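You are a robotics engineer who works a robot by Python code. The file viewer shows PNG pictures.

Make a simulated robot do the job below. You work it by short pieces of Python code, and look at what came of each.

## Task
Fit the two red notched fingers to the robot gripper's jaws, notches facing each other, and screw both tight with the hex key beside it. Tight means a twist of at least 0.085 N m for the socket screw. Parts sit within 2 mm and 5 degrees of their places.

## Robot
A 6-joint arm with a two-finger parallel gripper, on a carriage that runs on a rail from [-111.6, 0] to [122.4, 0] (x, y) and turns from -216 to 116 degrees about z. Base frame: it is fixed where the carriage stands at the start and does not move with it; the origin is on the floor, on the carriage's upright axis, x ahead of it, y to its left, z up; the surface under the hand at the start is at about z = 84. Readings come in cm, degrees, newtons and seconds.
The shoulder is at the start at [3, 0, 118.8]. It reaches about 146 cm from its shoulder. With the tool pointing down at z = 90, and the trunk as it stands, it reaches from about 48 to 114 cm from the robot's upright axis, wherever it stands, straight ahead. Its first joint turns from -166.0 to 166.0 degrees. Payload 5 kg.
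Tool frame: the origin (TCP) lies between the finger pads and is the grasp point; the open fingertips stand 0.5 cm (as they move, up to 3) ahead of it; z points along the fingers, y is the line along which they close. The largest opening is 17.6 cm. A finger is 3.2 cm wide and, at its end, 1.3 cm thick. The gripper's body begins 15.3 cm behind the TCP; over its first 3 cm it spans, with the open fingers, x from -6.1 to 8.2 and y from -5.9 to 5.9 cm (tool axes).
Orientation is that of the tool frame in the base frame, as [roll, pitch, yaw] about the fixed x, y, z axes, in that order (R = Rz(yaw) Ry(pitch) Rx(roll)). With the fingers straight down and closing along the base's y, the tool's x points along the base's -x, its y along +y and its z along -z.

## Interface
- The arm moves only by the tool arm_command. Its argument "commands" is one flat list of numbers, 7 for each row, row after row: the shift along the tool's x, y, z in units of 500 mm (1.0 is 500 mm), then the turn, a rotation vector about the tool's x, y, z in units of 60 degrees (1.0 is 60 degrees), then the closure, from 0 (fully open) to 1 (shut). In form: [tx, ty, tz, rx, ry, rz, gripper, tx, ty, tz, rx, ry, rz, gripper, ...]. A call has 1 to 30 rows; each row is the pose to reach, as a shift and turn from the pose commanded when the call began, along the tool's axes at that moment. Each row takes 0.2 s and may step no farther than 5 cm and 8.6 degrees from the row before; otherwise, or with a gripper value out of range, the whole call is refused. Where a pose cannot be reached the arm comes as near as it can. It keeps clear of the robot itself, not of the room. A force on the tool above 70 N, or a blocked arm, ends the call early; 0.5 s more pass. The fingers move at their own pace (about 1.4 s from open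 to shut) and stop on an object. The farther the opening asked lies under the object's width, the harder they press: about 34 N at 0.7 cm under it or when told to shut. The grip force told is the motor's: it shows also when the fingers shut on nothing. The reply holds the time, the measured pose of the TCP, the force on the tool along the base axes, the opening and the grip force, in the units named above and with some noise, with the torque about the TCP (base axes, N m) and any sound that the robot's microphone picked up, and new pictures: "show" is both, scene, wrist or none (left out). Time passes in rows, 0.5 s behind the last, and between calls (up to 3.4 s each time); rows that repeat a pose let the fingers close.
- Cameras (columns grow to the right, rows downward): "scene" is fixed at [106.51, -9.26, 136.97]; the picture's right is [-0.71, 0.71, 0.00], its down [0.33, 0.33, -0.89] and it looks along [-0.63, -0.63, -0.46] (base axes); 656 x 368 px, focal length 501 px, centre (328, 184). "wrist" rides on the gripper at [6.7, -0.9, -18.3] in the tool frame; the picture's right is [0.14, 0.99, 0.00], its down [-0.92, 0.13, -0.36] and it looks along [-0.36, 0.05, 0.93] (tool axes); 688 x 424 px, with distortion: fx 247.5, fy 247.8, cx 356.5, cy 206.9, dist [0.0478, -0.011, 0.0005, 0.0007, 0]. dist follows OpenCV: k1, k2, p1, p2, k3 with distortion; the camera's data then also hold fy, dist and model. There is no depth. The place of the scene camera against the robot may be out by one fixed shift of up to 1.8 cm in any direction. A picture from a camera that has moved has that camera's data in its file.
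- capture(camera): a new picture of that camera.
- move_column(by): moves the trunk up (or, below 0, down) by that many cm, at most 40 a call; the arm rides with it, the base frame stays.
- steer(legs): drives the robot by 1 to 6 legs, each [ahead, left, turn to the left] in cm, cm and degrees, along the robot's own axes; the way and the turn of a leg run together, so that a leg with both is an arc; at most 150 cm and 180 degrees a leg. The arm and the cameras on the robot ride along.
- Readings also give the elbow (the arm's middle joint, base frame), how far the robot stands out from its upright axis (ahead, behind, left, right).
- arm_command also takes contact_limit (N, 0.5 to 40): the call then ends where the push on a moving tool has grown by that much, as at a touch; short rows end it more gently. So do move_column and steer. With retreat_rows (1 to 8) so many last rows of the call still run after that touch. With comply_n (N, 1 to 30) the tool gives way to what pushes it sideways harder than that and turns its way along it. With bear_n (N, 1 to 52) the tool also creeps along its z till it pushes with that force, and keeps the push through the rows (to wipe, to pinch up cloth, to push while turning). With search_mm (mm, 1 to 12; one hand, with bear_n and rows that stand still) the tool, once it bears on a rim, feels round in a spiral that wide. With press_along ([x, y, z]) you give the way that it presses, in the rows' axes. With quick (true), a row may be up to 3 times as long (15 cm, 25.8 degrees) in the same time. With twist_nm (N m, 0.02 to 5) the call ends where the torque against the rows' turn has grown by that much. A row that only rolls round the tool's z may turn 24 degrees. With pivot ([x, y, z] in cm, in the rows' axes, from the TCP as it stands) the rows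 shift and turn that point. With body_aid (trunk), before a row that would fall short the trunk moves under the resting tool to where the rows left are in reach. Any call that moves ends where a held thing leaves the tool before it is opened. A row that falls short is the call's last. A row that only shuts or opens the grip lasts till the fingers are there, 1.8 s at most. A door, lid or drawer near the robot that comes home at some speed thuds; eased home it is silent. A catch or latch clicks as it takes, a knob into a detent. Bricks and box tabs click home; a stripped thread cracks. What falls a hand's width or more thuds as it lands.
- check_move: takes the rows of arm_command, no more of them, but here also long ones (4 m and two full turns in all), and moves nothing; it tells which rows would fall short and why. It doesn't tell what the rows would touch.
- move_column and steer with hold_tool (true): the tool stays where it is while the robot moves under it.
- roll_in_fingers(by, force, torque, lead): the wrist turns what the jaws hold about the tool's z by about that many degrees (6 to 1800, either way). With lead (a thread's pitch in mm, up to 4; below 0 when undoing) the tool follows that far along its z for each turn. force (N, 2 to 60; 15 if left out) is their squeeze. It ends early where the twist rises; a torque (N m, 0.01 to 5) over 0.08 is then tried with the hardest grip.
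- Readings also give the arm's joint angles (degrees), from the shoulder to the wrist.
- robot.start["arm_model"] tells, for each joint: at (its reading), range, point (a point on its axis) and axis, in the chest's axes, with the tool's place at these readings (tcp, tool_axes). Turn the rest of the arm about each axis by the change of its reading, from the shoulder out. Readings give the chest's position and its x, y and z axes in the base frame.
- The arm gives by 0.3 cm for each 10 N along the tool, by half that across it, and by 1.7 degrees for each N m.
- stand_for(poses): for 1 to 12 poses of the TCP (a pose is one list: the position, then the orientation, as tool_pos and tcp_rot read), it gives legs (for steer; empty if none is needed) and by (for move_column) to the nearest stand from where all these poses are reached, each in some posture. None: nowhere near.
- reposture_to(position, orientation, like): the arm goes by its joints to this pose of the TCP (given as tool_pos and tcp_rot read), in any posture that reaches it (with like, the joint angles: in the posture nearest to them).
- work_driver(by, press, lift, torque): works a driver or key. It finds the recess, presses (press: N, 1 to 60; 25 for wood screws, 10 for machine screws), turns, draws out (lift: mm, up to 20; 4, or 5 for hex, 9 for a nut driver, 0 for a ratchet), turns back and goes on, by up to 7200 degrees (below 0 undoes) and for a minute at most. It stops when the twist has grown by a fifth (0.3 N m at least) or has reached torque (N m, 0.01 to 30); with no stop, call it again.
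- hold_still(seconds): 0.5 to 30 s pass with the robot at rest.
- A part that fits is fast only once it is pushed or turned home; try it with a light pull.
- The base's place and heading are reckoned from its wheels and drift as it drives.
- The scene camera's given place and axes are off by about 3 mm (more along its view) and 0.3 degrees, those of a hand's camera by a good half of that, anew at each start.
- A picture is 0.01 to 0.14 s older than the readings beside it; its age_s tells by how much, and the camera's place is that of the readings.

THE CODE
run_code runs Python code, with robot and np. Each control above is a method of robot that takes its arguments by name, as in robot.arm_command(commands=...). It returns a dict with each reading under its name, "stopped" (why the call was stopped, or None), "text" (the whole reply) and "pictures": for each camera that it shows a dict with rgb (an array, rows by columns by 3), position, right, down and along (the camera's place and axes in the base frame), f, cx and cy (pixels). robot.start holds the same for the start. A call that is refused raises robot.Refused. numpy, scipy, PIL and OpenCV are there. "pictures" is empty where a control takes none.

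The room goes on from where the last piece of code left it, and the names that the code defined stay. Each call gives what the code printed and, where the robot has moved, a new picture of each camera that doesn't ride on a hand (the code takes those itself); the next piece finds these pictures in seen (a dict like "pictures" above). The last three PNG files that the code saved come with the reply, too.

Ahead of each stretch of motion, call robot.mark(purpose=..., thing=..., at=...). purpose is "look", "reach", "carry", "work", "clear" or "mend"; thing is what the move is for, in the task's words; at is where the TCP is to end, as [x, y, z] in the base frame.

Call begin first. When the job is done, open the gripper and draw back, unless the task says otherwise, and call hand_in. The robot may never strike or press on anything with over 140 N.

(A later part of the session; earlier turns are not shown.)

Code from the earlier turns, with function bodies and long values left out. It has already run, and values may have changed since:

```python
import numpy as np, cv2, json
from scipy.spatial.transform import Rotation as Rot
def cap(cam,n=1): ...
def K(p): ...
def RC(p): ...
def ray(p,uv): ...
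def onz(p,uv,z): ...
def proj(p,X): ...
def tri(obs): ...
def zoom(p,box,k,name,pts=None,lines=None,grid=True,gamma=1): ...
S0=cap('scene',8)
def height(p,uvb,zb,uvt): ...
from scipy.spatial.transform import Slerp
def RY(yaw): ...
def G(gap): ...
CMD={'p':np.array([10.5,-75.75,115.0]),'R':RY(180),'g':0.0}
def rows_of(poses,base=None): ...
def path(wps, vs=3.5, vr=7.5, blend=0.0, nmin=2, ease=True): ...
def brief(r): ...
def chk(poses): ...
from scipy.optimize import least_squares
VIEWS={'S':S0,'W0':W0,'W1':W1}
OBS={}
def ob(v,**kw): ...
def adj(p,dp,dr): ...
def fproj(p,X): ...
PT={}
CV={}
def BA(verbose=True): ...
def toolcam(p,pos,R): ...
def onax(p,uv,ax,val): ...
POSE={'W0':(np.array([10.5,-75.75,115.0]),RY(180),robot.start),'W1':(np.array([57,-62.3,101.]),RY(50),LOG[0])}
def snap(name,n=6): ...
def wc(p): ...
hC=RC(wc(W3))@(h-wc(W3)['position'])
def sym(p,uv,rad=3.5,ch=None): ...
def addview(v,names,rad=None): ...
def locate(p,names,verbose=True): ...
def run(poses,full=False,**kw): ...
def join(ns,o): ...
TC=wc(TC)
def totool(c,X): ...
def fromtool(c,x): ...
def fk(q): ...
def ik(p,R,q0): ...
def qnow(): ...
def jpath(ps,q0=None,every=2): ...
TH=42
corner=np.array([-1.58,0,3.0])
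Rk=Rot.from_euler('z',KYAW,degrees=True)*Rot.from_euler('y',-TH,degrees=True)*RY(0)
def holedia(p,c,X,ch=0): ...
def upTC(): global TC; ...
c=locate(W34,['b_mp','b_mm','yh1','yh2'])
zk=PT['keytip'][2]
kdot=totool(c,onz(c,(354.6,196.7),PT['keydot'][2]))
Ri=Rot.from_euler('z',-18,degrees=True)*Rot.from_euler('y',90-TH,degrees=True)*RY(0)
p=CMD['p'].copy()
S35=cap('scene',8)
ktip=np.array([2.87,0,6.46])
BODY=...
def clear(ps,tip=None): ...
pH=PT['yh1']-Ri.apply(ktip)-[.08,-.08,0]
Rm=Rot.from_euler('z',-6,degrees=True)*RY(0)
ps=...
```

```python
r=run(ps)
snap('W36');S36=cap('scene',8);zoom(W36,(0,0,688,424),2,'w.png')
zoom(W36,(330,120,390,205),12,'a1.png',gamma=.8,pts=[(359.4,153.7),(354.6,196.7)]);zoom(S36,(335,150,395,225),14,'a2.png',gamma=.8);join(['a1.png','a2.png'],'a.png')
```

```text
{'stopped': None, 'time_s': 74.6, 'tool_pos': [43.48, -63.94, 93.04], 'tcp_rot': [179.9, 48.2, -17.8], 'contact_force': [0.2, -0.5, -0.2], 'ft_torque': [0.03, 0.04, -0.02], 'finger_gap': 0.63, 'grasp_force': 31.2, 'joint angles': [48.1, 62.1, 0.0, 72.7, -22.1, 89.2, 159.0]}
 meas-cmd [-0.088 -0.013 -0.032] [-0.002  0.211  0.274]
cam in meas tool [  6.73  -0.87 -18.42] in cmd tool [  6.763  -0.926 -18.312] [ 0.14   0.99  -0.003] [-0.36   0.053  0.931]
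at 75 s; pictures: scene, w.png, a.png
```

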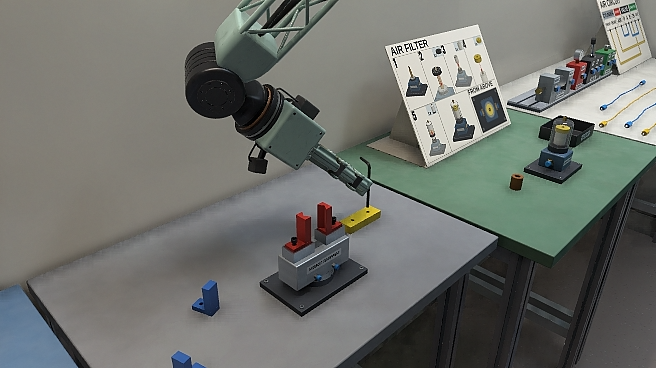

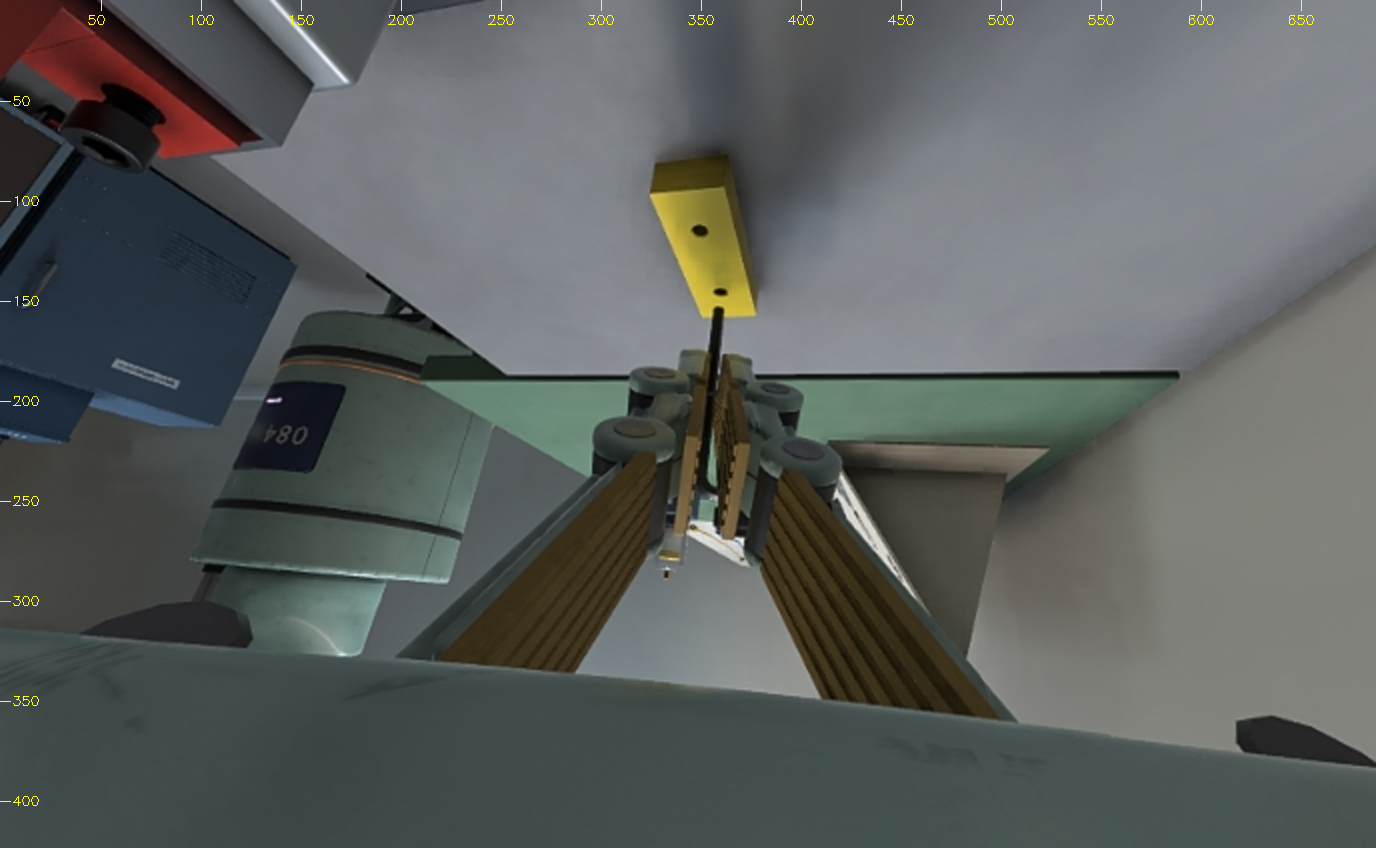

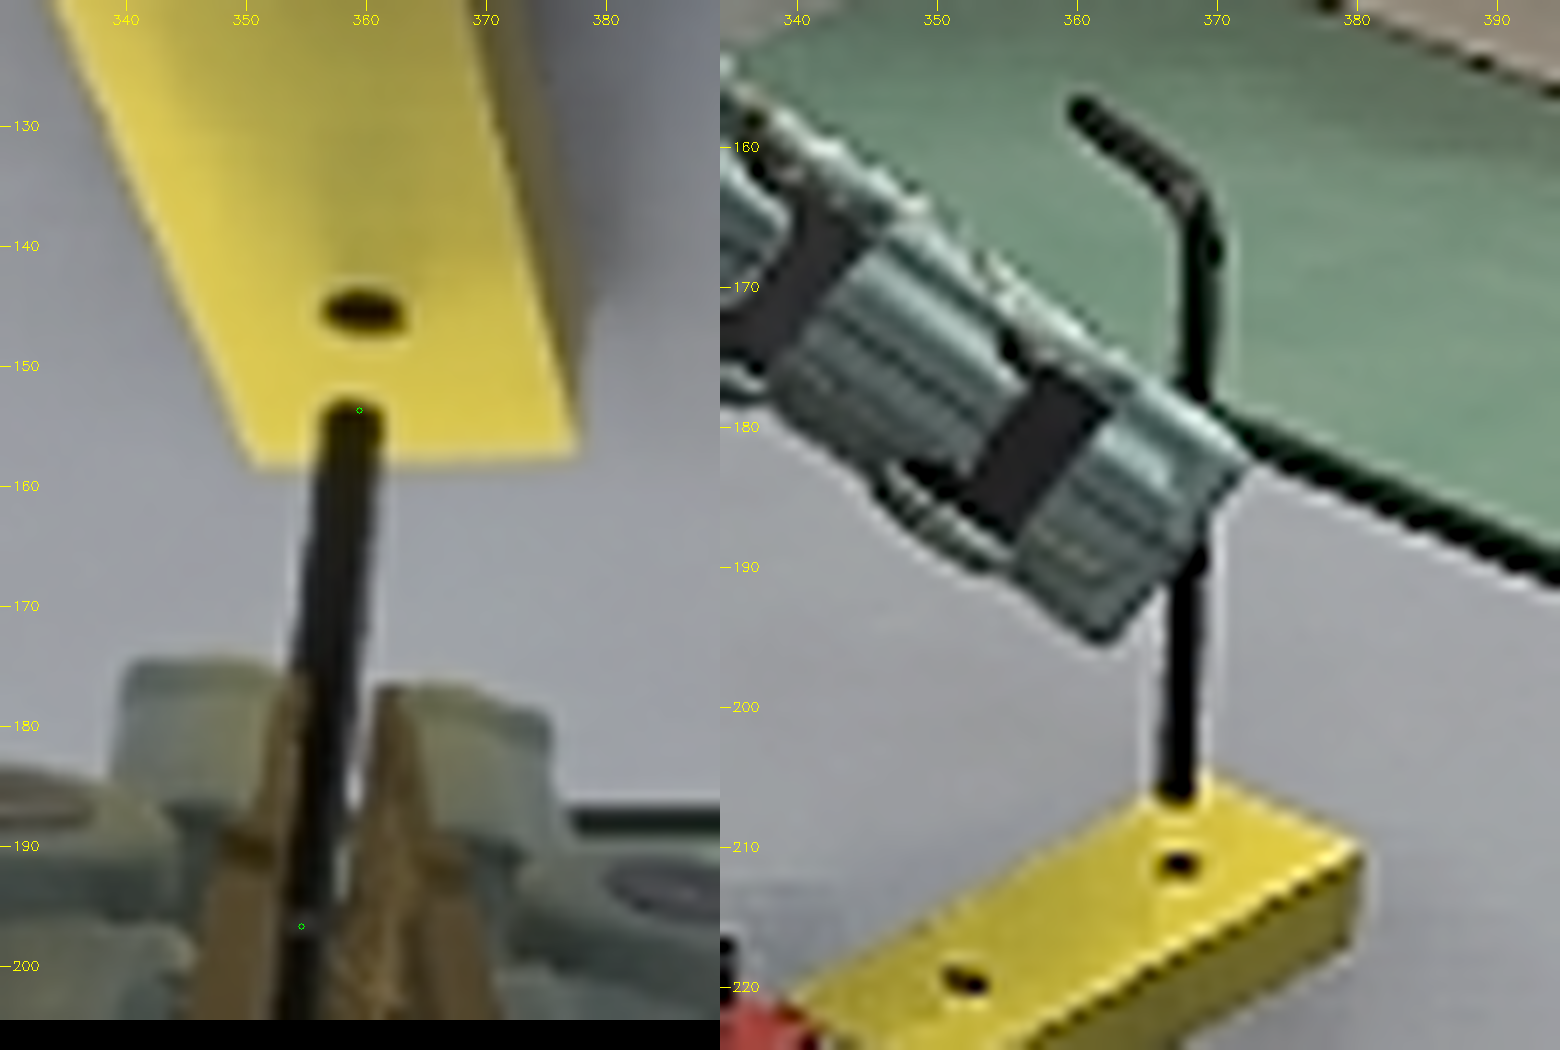

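```python
def luma(p): return p['rgb'].astype(float)@[.299,.587,.114]
def keyline(p,rows,x0,slope,hw=6):
    g=luma(p);P=[]
    for y in rows:
        xc=x0+slope*(y-rows[0]);xs=np.arange(int(xc)-hw,int(xc)+hw+2);v=g[y,xs]
        i0=int(round(xc))-xs[0];i=i0-2+np.argmin(v[i0-2:i0+3]);lo=v[i]
        e=[]
        for s,bg in((-1,v[:2].mean()),(1,v[-2:].mean())):
            th=(lo+bg)/2;j=i
            while 0<j<len(v)-1 and v[j]<th:j+=s
            e.append(xs[j]-s*(v[j]-th)/max(v[j]-v[j-s],1e-6))
        P.append(((e[0]+e[1])/2,y,e[1]-e[0]))
    P=np.array(P);k=np.polyfit(P[:,1],P[:,0],1);print(' line rms',np.std(np.polyval(k,P[:,1])-P[:,0]).round(2),'w',P[:,2].mean().round(2))
    return [(np.polyval(k,y),y) for y in(min(rows),max(rows))]
def plane(c,L):
    o,a=ray(c,L[0]);_,b=ray(c,L[1]);n=np.cross(a,b);n/=np.linalg.norm(n);return n,n@o
def axis_at(pl,z):
    A=np.array([n[:2] for n,d in pl]);b=np.array([d-n[2]*z for n,d in pl]);return np.r_[np.linalg.lstsq(A,b,rcond=None)[0],z]
def blob(p,uv,rx=5,ry=4):
    g=luma(p);x,y=int(round(uv[0])),int(round(uv[1]));w=g[y-ry:y+ry+1,x-rx:x+rx+1];bg=np.median(np.r_[w[0],w[-1],w[:,0],w[:,-1]])
    m=np.clip((bg*.9-w)/(bg*.6),0,1);Y,X=np.mgrid[y-ry:y+ry+1,x-rx:x+rx+1];return np.array([(m*X).sum(),(m*Y).sum()])/m.sum()
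VIEWS['W36']=W36
ob('W36',yh1=blob(W36,(359.7,145.4)),yh2=blob(W36,(349.5,115),7,5));print(OBS['yh1'])
u1,u2=blob(S0,(367.2,211.3),3,2),blob(S0,(352,219.6),3,2);print(u1,u2,blob(S36,(367.2,211.3),3,2));ob('S',yh1=u1,yh2=u2)
BA(['yh1','yh2']);upTC();c=CV['W36']
Lw=keyline(W36,list(range(159,174)),358.4,-.1);Ls=keyline(S36,list(range(169,177))+list(range(192,204)),368.8,-.045,4)
pl=[plane(c,Lw),plane(CV['S'],Ls)];z=PT['yh1'][2]
a,b=axis_at(pl,z+1.1),axis_at(pl,z+7.1);print('tip',a-PT['yh1'],'lean deg',np.degrees((b-a)[:2]/6))
print('model tip',fromtool(c,ktip)-PT['yh1'],'model dir',fromtool(c,ktip+[np.cos(np.radians(TH)),0,np.sin(np.radians(TH))])-fromtool(c,ktip))
print(Lw,keyline(W35,list(range(159,174)),358.4,-.1),Ls,[n for n,d in pl])
```

```text
{'S': array([367. , 211.3]), 'W0': array([392.3, 286.1]), 'W4': array([376.475, 312.866]), 'W8': array([374.135, 299.497]), 'W25': array([209.937, 277.799]), 'W32': array([535.334, 284.338]), 'W36': array([360.052, 145.099])}
[367.177 211.456] [351.96 219.63] [367.191 211.446]
cost 61.035502219937825 wrist [ 0.103 -0.034 -0.3   -0.013  0.018 -0.014] +- [0.03  0.037 0.05  0.052 0.048 0.048] scene [ 0.077  1.161  0.264 -0.078  0.163 -0.422]
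yh1 [ 40.888 -63.117  85.593] +- [0.027 0.022 0.049] maxres 0.3
yh2 [ 45.287 -63.11   85.599] +- [0.024 0.021 0.047] maxres 0.32
TC [  6.856  -0.85  -18.498]
 line rms 0.08 w 5.49
 line rms 0.11 w 2.41
tip [0.091 0.001 1.1  ] lean deg [-0.234 -0.488]
model tip [ 0.032 -0.03   1.04 ] model dir [-0.001 -0.    -1.   ]
 line rms 0.05 w 5.73
[(np.float64(358.4129670929857), 159), (np.float64(356.94741652207995), 173)] [(np.float64(358.8990710531042), 159), (np.float64(357.26948555589763), 173)] [(np.float64(368.8666075920846), 169), (np.float64(367.29588242462506), 203)] [array([0.263, 0.965, 0.009]), array([ 0.638, -0.77 , -0.004])]
at 75 s; pictures: none, as the robot has not moved
```

```python
def keyoff(W,S,uw,rows_w=range(159,174),rows_s=range(193,204)):
    c=wc(W);z=PT['yh1'][2]
    uw=blob(W,uw,7,5)   # near hole, always free
    # shift camera so that the near hole agrees (plus the fixed relation found in W36)
    d=onz(c,uw,z)-onz(wc(W36),OBS['yh2']['W36'],z)
    Hw=onz(wc(W36),OBS['yh1']['W36'],z)+d;Hs=onz(CV['S'],OBS['yh1']['S'],z)
    Lw=keyline(W,list(rows_w),358.4,-.1);Ls=keyline(S,list(rows_s),367.7,-.045,4)
    pl=[plane(c,Lw),plane(CV['S'],Ls)]
    t=fromtool(c,ktip)[2]-z
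    e=np.linalg.solve(np.array([n[:2] for n,_ in pl]),[pl[0][1]-pl[0][0]@(Hw+[0,0,max(t,0)+.5]),pl[1][1]-pl[1][0]@(Hs+[0,0,2.6])])
    print('offset',e,'tip height',t,Lw,Ls);return e
e=keyoff(W36,S36,(349.5,115))
p0=CMD['p'].copy();d=np.array([-e[0]*.5,-e[1]*.5,-.75])
r=run([(p0+d*f,Ri,1.0) for f in(.3,.6,.85,1)])
snap('W37');S37=cap('scene',8);e=keyoff(W37,S37,fproj(wc(W37),PT['yh2'])[0],rows_s=range(196,207))
zoom(W37,(340,135,380,175),18,'a1.png',gamma=.8);zoom(S37,(350,185,385,220),20,'a2.png',gamma=.8);join(['a1.png','a2.png'],'a.png')
```

```text
line rms 0.08 w 5.49
 line rms 0.06 w 2.35
offset [ 0.094 -0.022] tip height 1.0534695538882488 [(np.float64(358.4129670929857), 159), (np.float64(356.94741652207995), 173)] [(np.float64(367.94262213538633), 193), (np.float64(367.123315082716), 203)]
{'stopped': None, 'time_s': 75.7, 'tool_pos': [43.38, -63.97, 92.37], 'tcp_rot': [-180.0, 48.1, -17.9], 'contact_force': [-0.8, -1.2, -0.5], 'ft_torque': [-0.02, 0.01, -0.01], 'finger_gap': 0.63, 'grasp_force': 32.1, 'joint angles': [48.2, 62.5, 0.0, 72.7, -22.1, 88.7, 159.1]}
 meas-cmd [-0.141 -0.054  0.048] [0.031 0.095 0.1  ]
cam in meas tool [  6.935  -0.866 -18.406] in cmd tool [  6.852  -0.803 -18.337] [ 0.141  0.99  -0.002] [-0.36   0.053  0.932]
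 line rms 0.08 w 5.48
 line rms 0.07 w 2.39
offset [ 0.024 -0.083] tip height 0.24648302395411292 [(np.float64(358.4135664947882), 159), (np.float64(356.9526530345994), 173)] [(np.float64(367.60282558444226), 196), (np.float64(366.9692051929683), 206)]
at 76 s; pictures: scene, a.png
```

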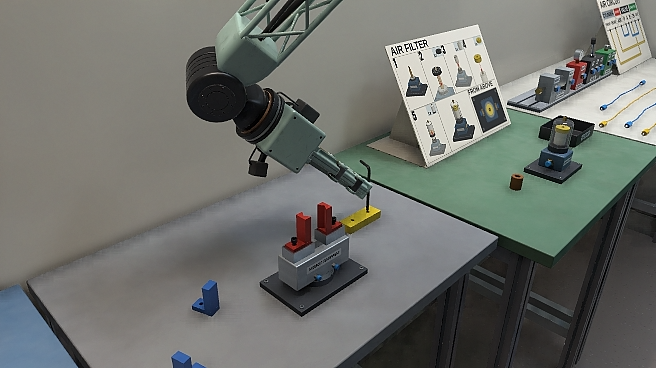

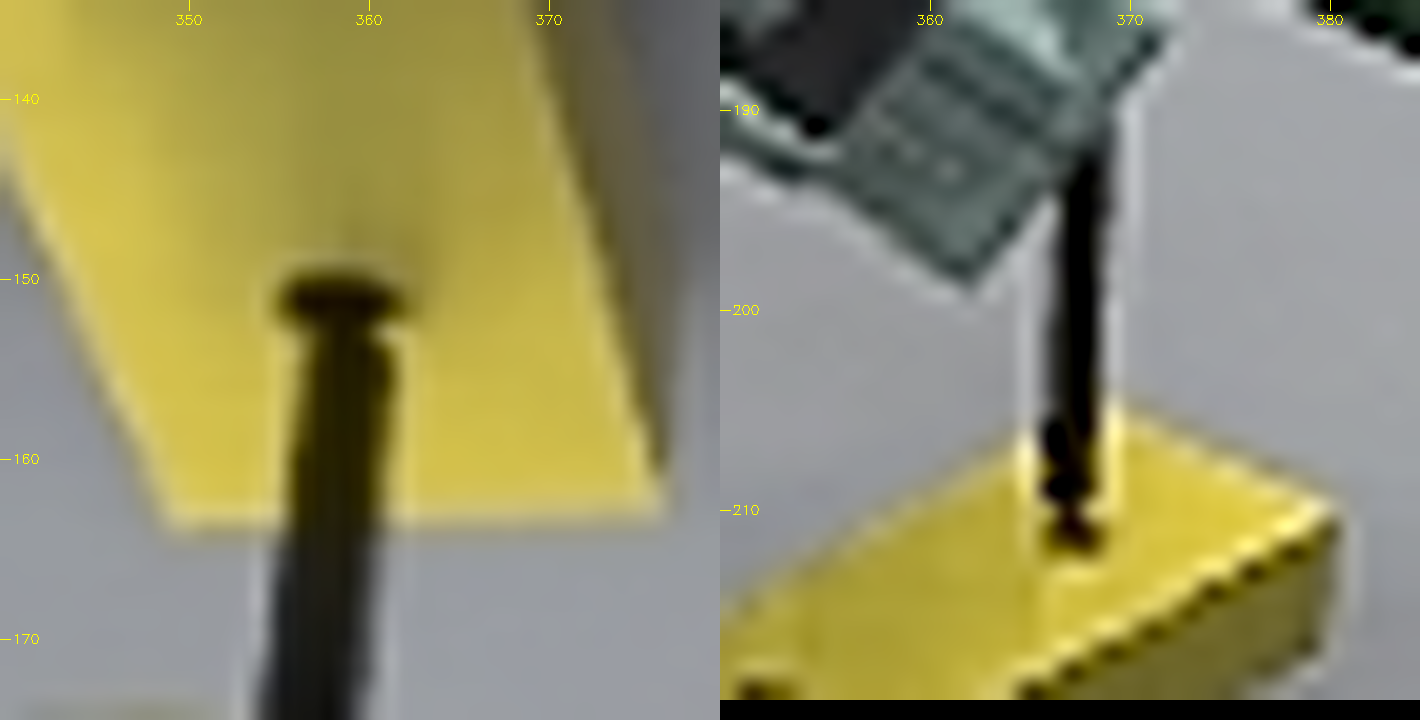

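```python
p0=CMD['p'].copy();d=np.array([-.035,.039,-.12])
r=run([(p0+d,Ri,1.0)])
snap('W38');S38=cap('scene',8);e=keyoff(W38,S38,fproj(wc(W38),PT['yh2'])[0],rows_s=range(196,207))
zoom(W38,(340,135,380,175),18,'a1.png',gamma=.8);zoom(S38,(350,185,385,220),20,'a2.png',gamma=.8);join(['a1.png','a2.png'],'a.png')
```

```text
{'stopped': None, 'time_s': 76.2, 'tool_pos': [43.31, -63.91, 92.11], 'tcp_rot': [-180.0, 48.1, -17.9], 'contact_force': [-0.1, 0.3, -0.4], 'ft_torque': [0.03, 0.01, 0.0], 'finger_gap': 0.63, 'grasp_force': 32.0, 'joint angles': [48.2, 62.6, 0.0, 72.9, -22.1, 88.5, 159.2]}
 meas-cmd [-0.176 -0.033 -0.092] [0.031 0.095 0.1  ]
cam in meas tool [  6.867  -0.946 -18.404] in cmd tool [  6.861  -0.892 -18.212] [ 0.14   0.99  -0.003] [-0.36   0.054  0.931]
 line rms 0.09 w 5.47
 line rms 0.07 w 2.4
offset [-0.068 -0.02 ] tip height 0.05390206321413871 [(np.float64(358.4225145612759), 159), (np.float64(356.97220411989224), 173)] [(np.float64(368.15722910552677), 196), (np.float64(367.52103084986015), 206)]
at 76 s; pictures: scene, a.png
```

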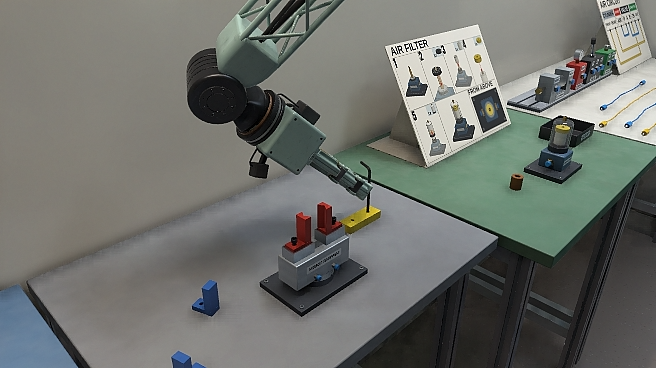

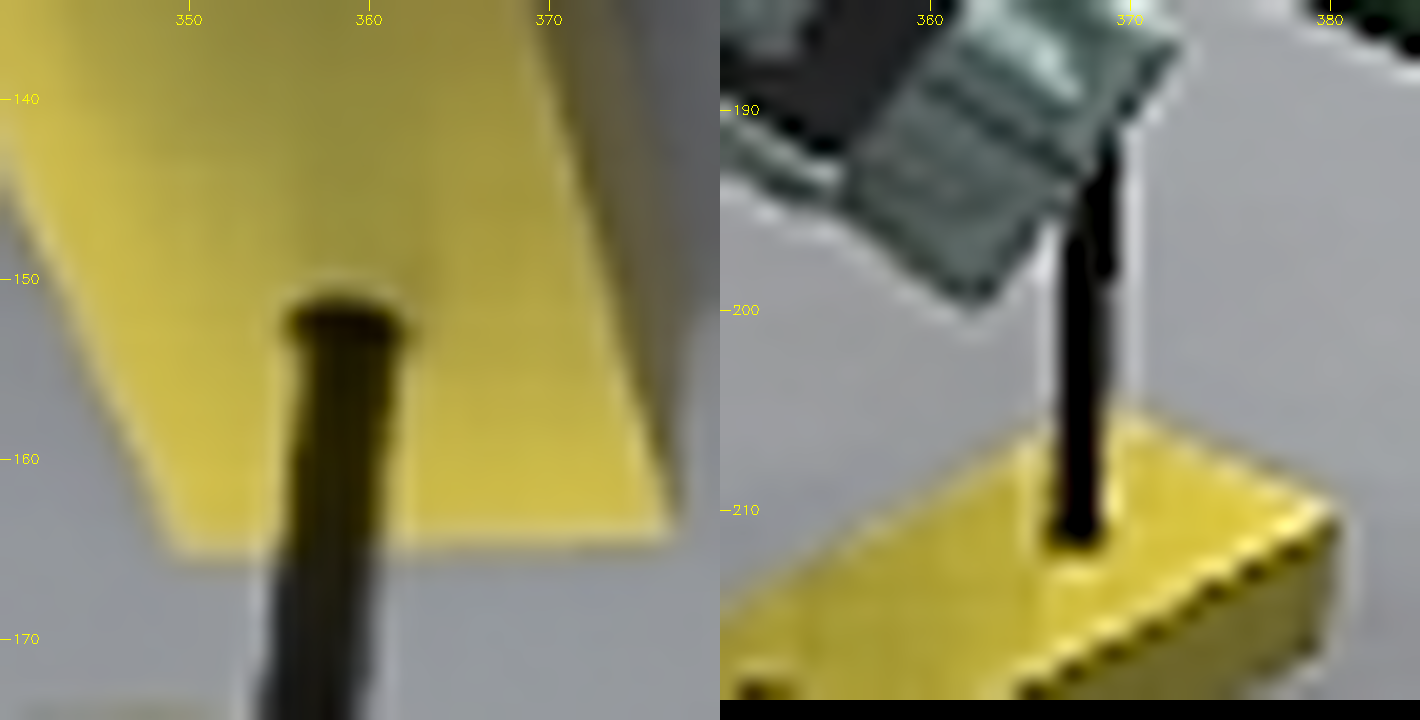

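```python
p0=CMD['p']+[.022,.006,0]
r=run([(p0+[0,0,-d],Ri,1.0) for d in(0,.08,.18,.3,.5,.7,.9,1.1,1.25,1.4,1.52,1.64,1.76,1.88)],contact_limit=2.5)
snap('W39');S39=cap('scene',8);e=keyoff(W39,S39,fproj(wc(W39),PT['yh2'])[0],rows_s=range(202,209),rows_w=range(166,174))
zoom(W39,(340,135,380,175),18,'a1.png',gamma=.8);zoom(S39,(350,185,385,220),20,'a2.png',gamma=.8);join(['a1.png','a2.png'],'a.png')
```

```text
time_s: 78.7
tool_pos: [43.42, -63.87, 91.24]
tcp_rot: [-180.0, 48.1, -17.9]
contact_force: [1.0, 0.0, 1.0]
ft_torque: [0.02, -0.02, 0.01]
finger_gap: 0.63
grasp_force: 31.5
joint angles: [48.1, 63.1, 0.0, 72.8, -22.0, 88.0, 159.4]
joints allow a turn about the tool's z of: [10.0, -330.0]
stopped in row 10: the force on the tool changed by as much as was asked; the commanded pose now lies on the row's line, as far along as the tool got
 meas-cmd [-0.088  0.001  0.   ] [0.031 0.095 0.1  ]
cam in meas tool [  6.889  -1.05  -18.339] in cmd tool [  6.863  -1.056 -18.263] [ 0.141  0.99  -0.004] [-0.357  0.054  0.933]
 line rms 0.09 w 5.61
 line rms 0.09 w 2.24
offset [-0.013  0.074] tip height -0.9526033654755679 [(np.float64(357.6411724392839), 166), (np.float64(356.96149477192404), 173)] [(np.float64(367.92606630725294), 202), (np.float64(367.3918999101343), 208)]
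at 79 s; pictures: scene, a.png
```

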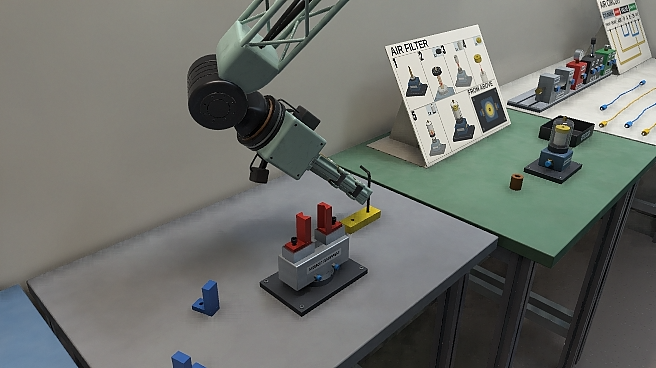

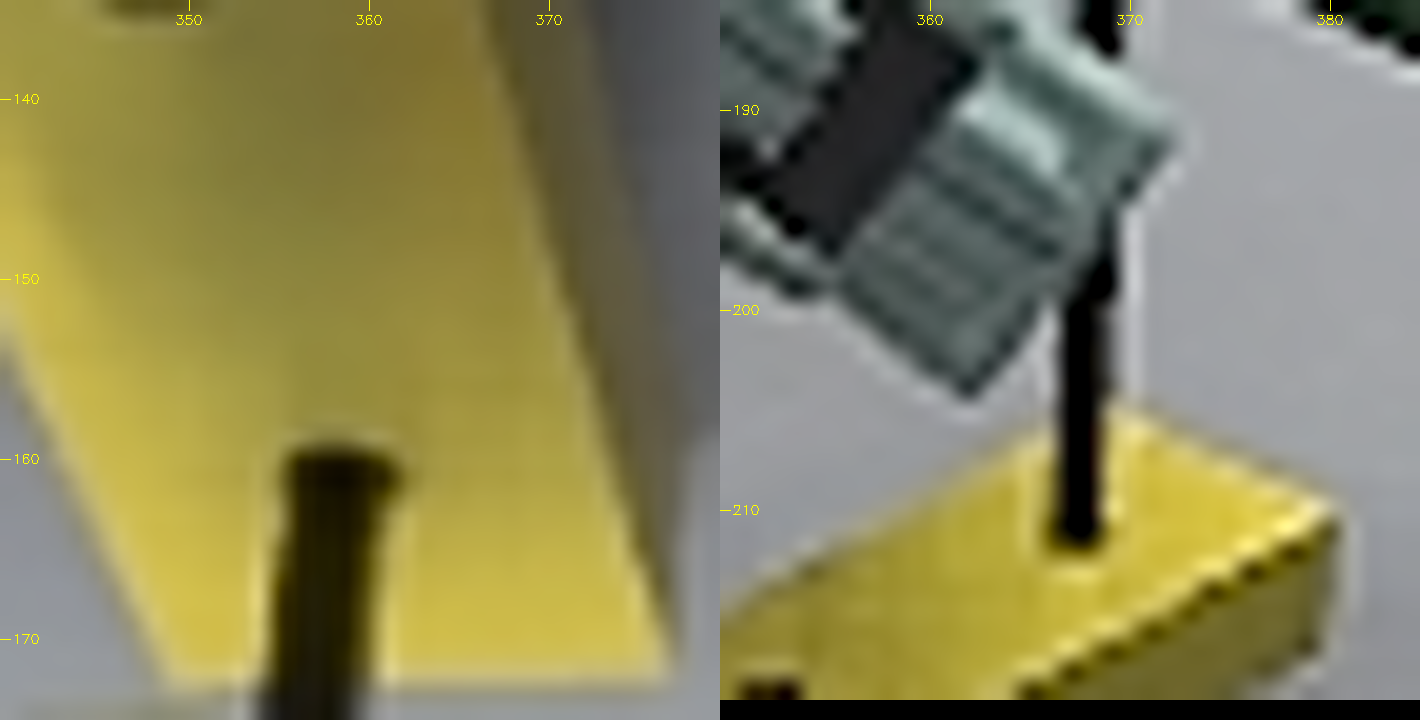

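```python
p=CMD['p'].copy();P_ins=p.copy()
robot.mark(purpose='clear',thing='hex key',at=list(map(float,p+Ri.apply([0,0,-4]))))
r=run([(p,Ri,G(1.3)),(p,Ri,G(2.0)),(p,Ri,G(3.0))])
snap('W40');S40=cap('scene',8)
zoom(W40,(320,145,400,275),8,'a1.png',gamma=.8);zoom(S40,(335,150,395,225),14,'a2.png',gamma=.8);join(['a1.png','a2.png'],'a.png')
```

```text
{'stopped': None, 'time_s': 80.3, 'tool_pos': [43.42, -63.88, 91.23], 'tcp_rot': [-180.0, 48.1, -17.9], 'contact_force': [0.0, -0.2, 0.6], 'ft_torque': [0.0, 0.02, 0.0], 'finger_gap': 3.0, 'grasp_force': 0.1, 'joint angles': [48.1, 63.2, 0.0, 72.7, -22.0, 88.1, 159.4]}
 meas-cmd [-0.088 -0.009 -0.01 ] [0.031 0.095 0.1  ]
cam in meas tool [  6.898  -1.041 -18.335] in cmd tool [  6.882  -1.037 -18.254] [ 0.141  0.99  -0.003] [-0.358  0.054  0.932]
at 80 s; pictures: scene, a.png
```

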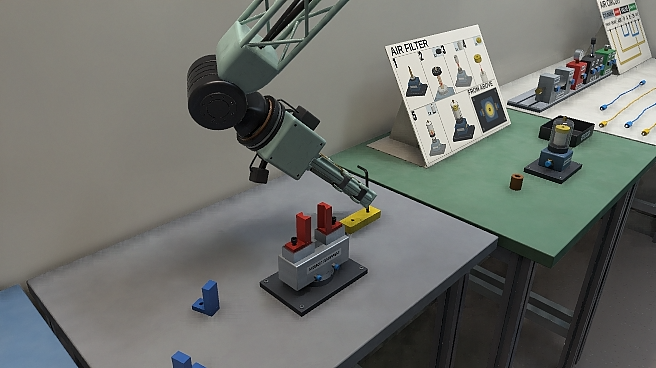

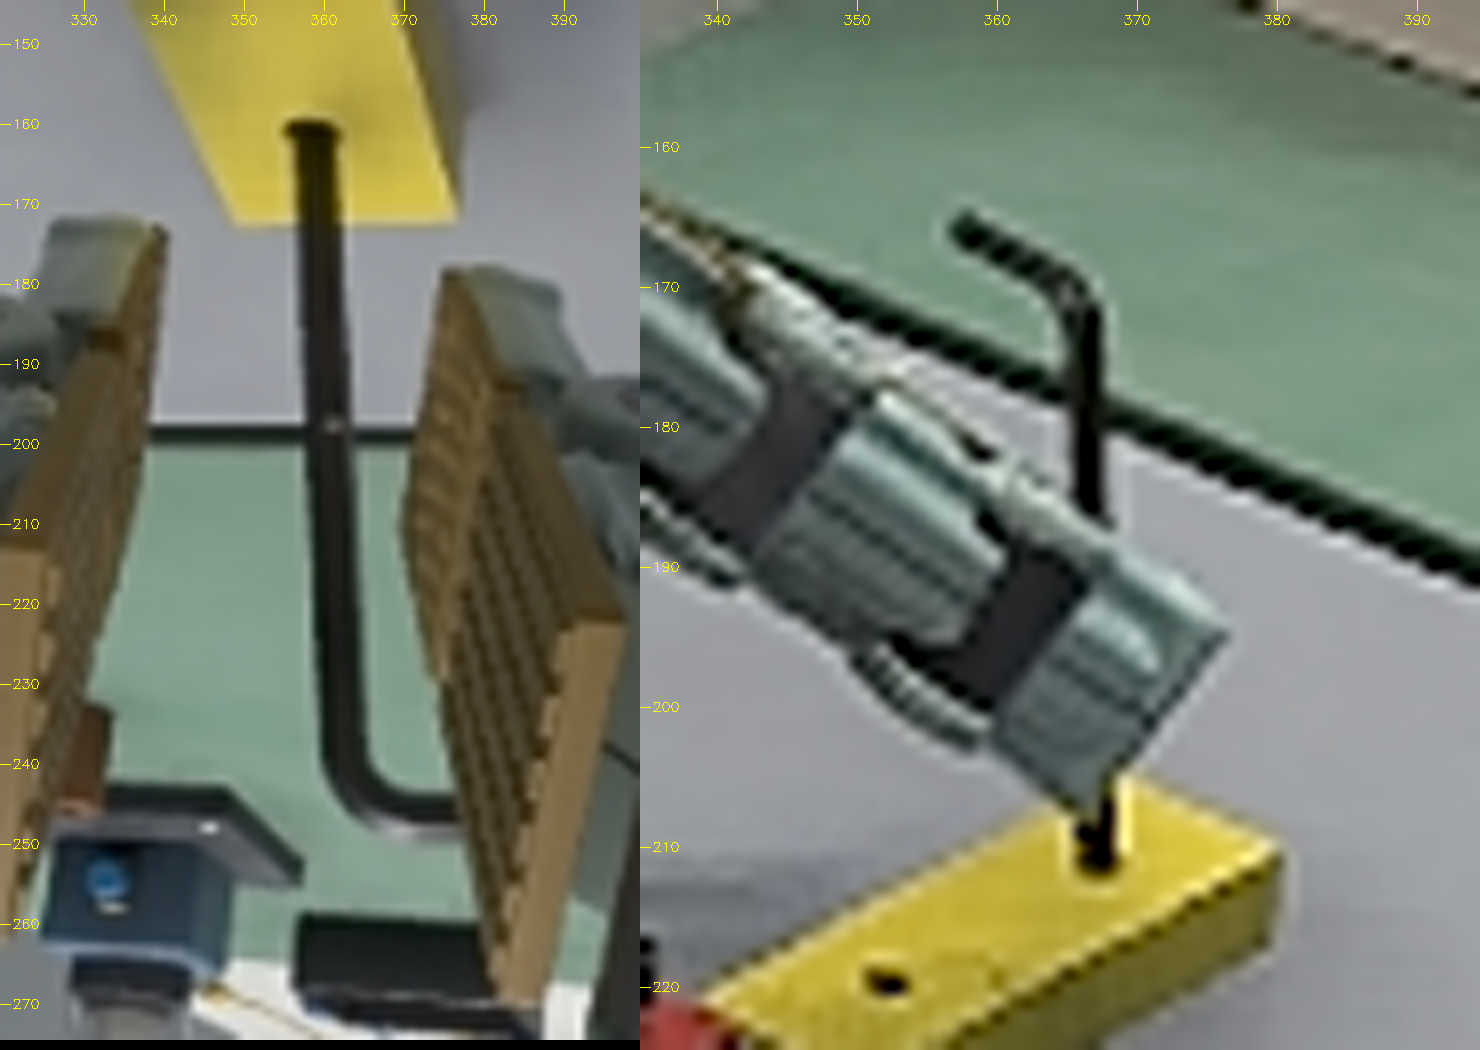

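```python
r=run([(p+Ri.apply([0,0,-d]),Ri,G(3.0)) for d in(.8,2.4,4)])
snap('W41');S41=cap('scene',8)
zoom(W41,(320,140,400,270),8,'a1.png',gamma=.8);zoom(S41,(335,150,395,225),14,'a2.png',gamma=.8);join(['a1.png','a2.png'],'a.png')
def shiftcam(W,name,uv):
    c=wc(W);o,d=ray(c,uv);X=PT[name];c['position']=c['position']+(X-(o+d*np.dot(X-o,d)));return c
c40=shiftcam(W40,'yh2',blob(W40,fproj(wc(W40),PT['yh2'])[0],7,5));print(c40['position']-wc(W40)['position'])
Lw=keyline(W40,list(range(175,196))+list(range(203,236)),359.6,.045);Ls=keyline(S41,list(range(182,204)),366.7,.015,3)
pl=[plane(c40,Lw),plane(CV['S'],Ls)];z=PT['yh1'][2]
a,b=axis_at(pl,z),axis_at(pl,z+7);kd=(b-a)/np.linalg.norm(b-a);print(a-PT['yh1'],kd,np.degrees(np.arccos(kd[2])),np.degrees(np.arctan2(kd[1],kd[0])))
```

```text
{'stopped': None, 'time_s': 81.4, 'tool_pos': [46.39, -64.93, 93.84], 'tcp_rot': [180.0, 48.0, -17.9], 'contact_force': [-0.1, 0.0, -0.1], 'ft_torque': [-0.02, 0.04, -0.03], 'finger_gap': 3.0, 'grasp_force': 0.0, 'joint angles': [47.3, 63.6, 0.0, 67.4, -21.4, 92.7, 158.2]}
 meas-cmd [ 0.055 -0.14  -0.077] [-0.  -0.   0.1]
cam in meas tool [  6.864  -1.031 -18.429] in cmd tool [  6.984  -0.947 -18.447] [ 0.141  0.99  -0.001] [-0.358  0.052  0.932]
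[-0.099 -0.153  0.055]
 line rms 0.08 w 5.86
 line rms 0.07 w 2.6
[-0.096 -0.077  0.   ] [-0.056 -0.132  0.99 ] 8.257387898023142 -112.95627547308007
at 81 s; pictures: scene, a.png
```

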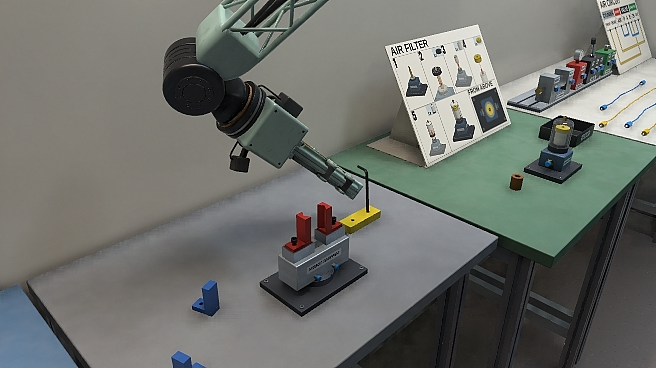

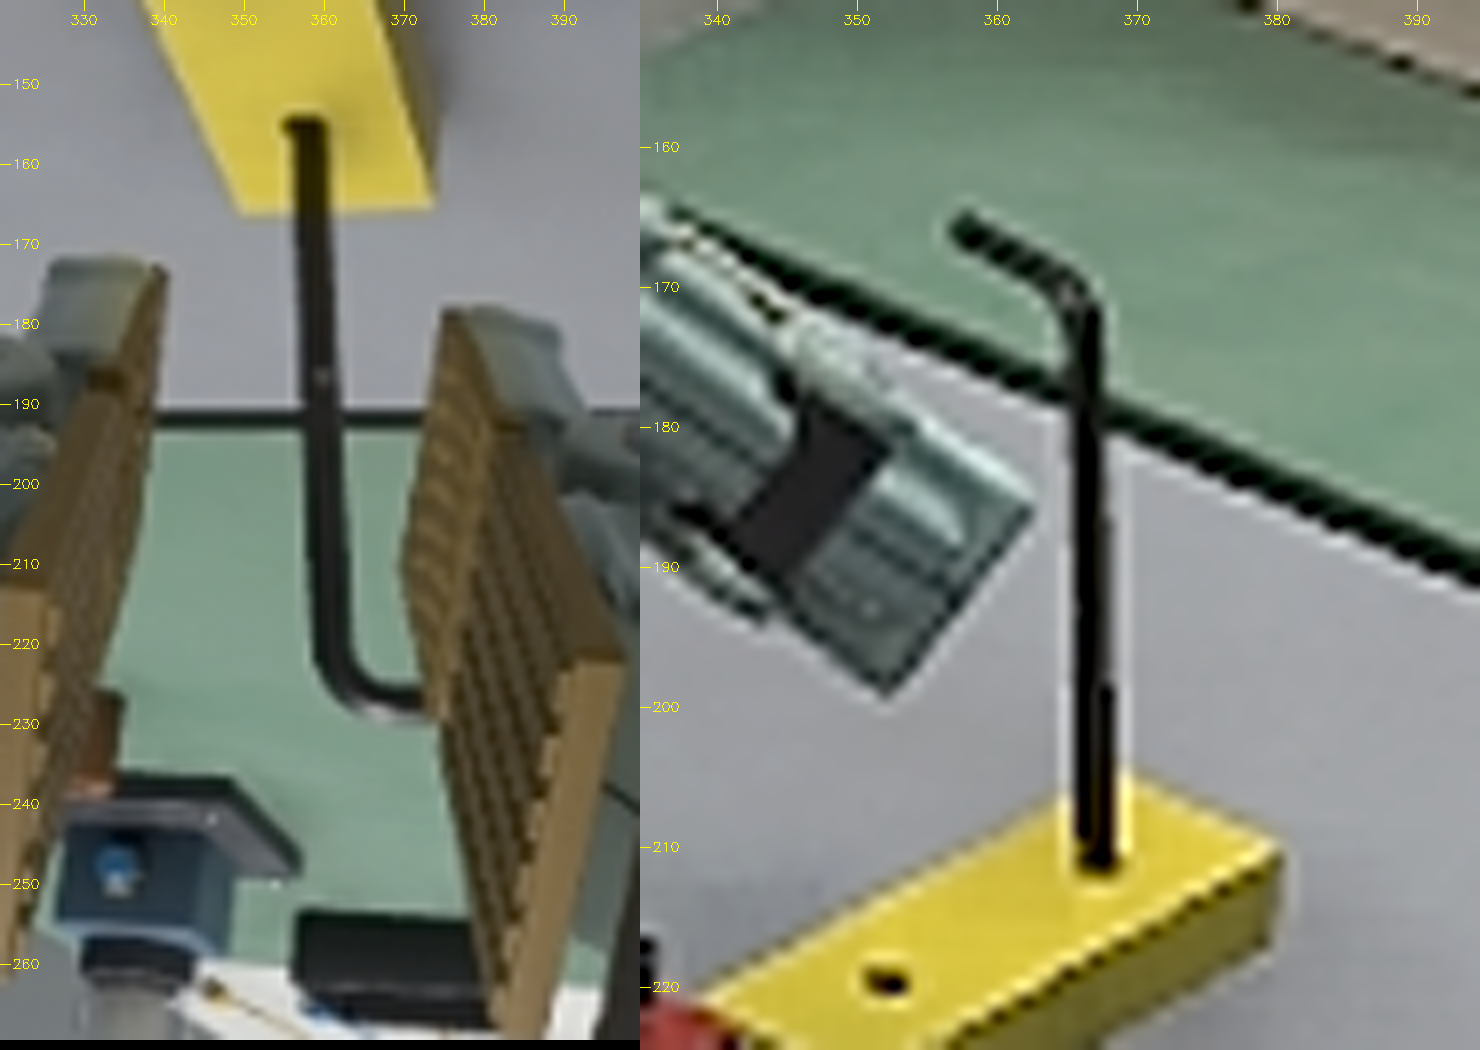

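```python
a=PT['yh1']+[-.03,-.06,0]
def kframe(kd,az):
    s=np.array([np.cos(np.radians(az)),np.sin(np.radians(az)),0]);s-=kd*(s@kd);return s/np.linalg.norm(s)
f=lambda x:fproj(CV['S'],a+kd*x[0]+3.3*kframe(kd,x[1]))[0]-[357.5,165.6]
s=least_squares(f,[8.15,-110]);print(s.x,s.fun)
sd=kframe(kd,s.x[1]);Kc=a+kd*s.x[0]
Rh=Rot.from_matrix(np.c_[-sd,np.cross(-kd,-sd),-kd]);print(Rh.as_euler('xyz',degrees=True))
pgk=Kc+kd*0.3-[.08,-.08,0]
p=CMD['p'].copy()
Rmid=Slerp([0,1],Rot.concatenate([Ri,Rh]))
ps=path([(np.array([45,-65.2,98.2]),Rmid(.45),G(2.6)),(pgk+kd*4.2,Rh,G(2.0))],vs=2,vr=6.5,blend=2)
KP=np.r_[[a+kd*t for t in np.linspace(0,8.2,20)],[Kc+sd*t for t in np.linspace(0,3.4,10)]]
for p_,R_,g_ in ps:
    h=(1-g_)*8.8;F=p_+R_.apply([[x,s_*y,z] for x in(-1.6,0,1.6) for y in(h,h+1.3) for s_ in(-1,1) for z in(3,1,-1)])
    print(np.round(p_,1),round(np.linalg.norm(F[:,None]-KP[None],axis=2).min(),1),end=';')
clear(ps);chk(ps)
```

```text
[   8.557 -108.159] [-0. -0.]
[179.297  -8.228  71.941]
[ 46.3 -64.8  94.1] 2.5;[ 46.1 -64.8  94.5] 2.6;[ 46.  -64.9  95.1] 2.6;[ 45.8 -65.   95.7] 2.6;[ 45.6 -65.   96.3] 2.4;[ 45.4 -65.1  96.9] 2.3;[ 45.2 -65.1  97.4] 2.4;[ 44.9 -65.1  97.8] 2.4;[ 44.5 -65.1  98.1] 2.4;[ 44.  -65.1  98.3] 2.2;[ 43.4 -65.1  98.3] 2.1;[ 42.9 -65.   98.3] 1.9;[ 42.3 -65.   98.4] 1.6;[ 41.7 -65.   98.4] 1.5;[ 41.2 -64.9  98.4] 1.5;[ 40.6 -64.9  98.5] 1.6;[ 40.2 -64.8  98.5] 1.8;[ 40.  -64.8  98.5] 1.7;[[  4.2  92.6 -79.5]
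 [  4.2  92.9 -78.1]
 [  4.6  93.4 -76.2]
 [  5.3  94.  -75.1]
 [  6.3  94.6 -74.6]
 [  7.4  95.2 -74.3]
 [  8.4  95.8 -74. ]
 [  9.4  96.2 -73.8]
 [ 10.5  96.6 -73.7]
 [ 10.8  96.9 -73.8]
 [ 10.9  97.2 -73.9]
 [ 10.9  97.4 -74.1]
 [ 10.9  97.6 -74.5]
 [ 11.   97.9 -75. ]
 [ 11.2  98.1 -75.6]
 [ 11.5  98.2 -76.2]
 [ 11.8  98.2 -76.8]
 [ 11.9  98.2 -77. ]]
every row is in reach
at 81 s; pictures: scene
```

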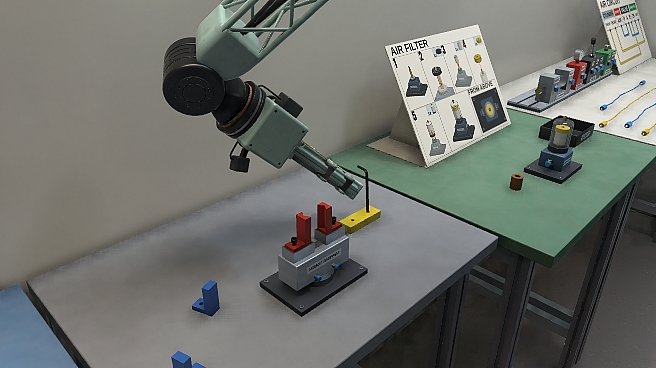

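```python
n=np.cross(kd,sd);o,d=ray(c40,(375,246.5));X=o+d*((a-o)@n)/(d@n);print('short arm height along axis',(X-a)@kd)
robot.mark(purpose='reach',thing='hex key',at=list(map(float,pgk)))
r=run(ps)
snap('W42');S42=cap('scene',8)
zoom(W42,(320,140,400,250),9,'a1.png',gamma=.8,lines=[fproj(wc(W42),[a,Kc]),fproj(wc(W42),[Kc,Kc+3.3*sd])]);zoom(W42,(320,140,400,250),9,'a2.png',gamma=.8);join(['a1.png','a2.png'],'a.png');zoom(W42,(0,0,688,424),2,'w.png')
```

```text
short arm height along axis 8.396806066532202
{'stopped': None, 'time_s': 85.4, 'tool_pos': [40.05, -64.89, 98.34], 'tcp_rot': [179.2, -8.2, 71.8], 'contact_force': [0.2, 0.3, 0.0], 'ft_torque': [-0.03, 0.04, -0.03], 'finger_gap': 2.1, 'grasp_force': 0.0, 'joint angles': [63.1, 39.9, 0.0, 102.1, 9.3, 43.6, 38.2]}
 meas-cmd [ 0.003 -0.067 -0.175] [-0.056 -0.083 -0.155]
cam in meas tool [  6.587  -0.86  -18.332] in cmd tool [  6.512  -0.86  -18.162] [ 0.136  0.991 -0.002] [-0.359  0.051  0.932]
at 85 s; pictures: scene, a.png, w.png
```

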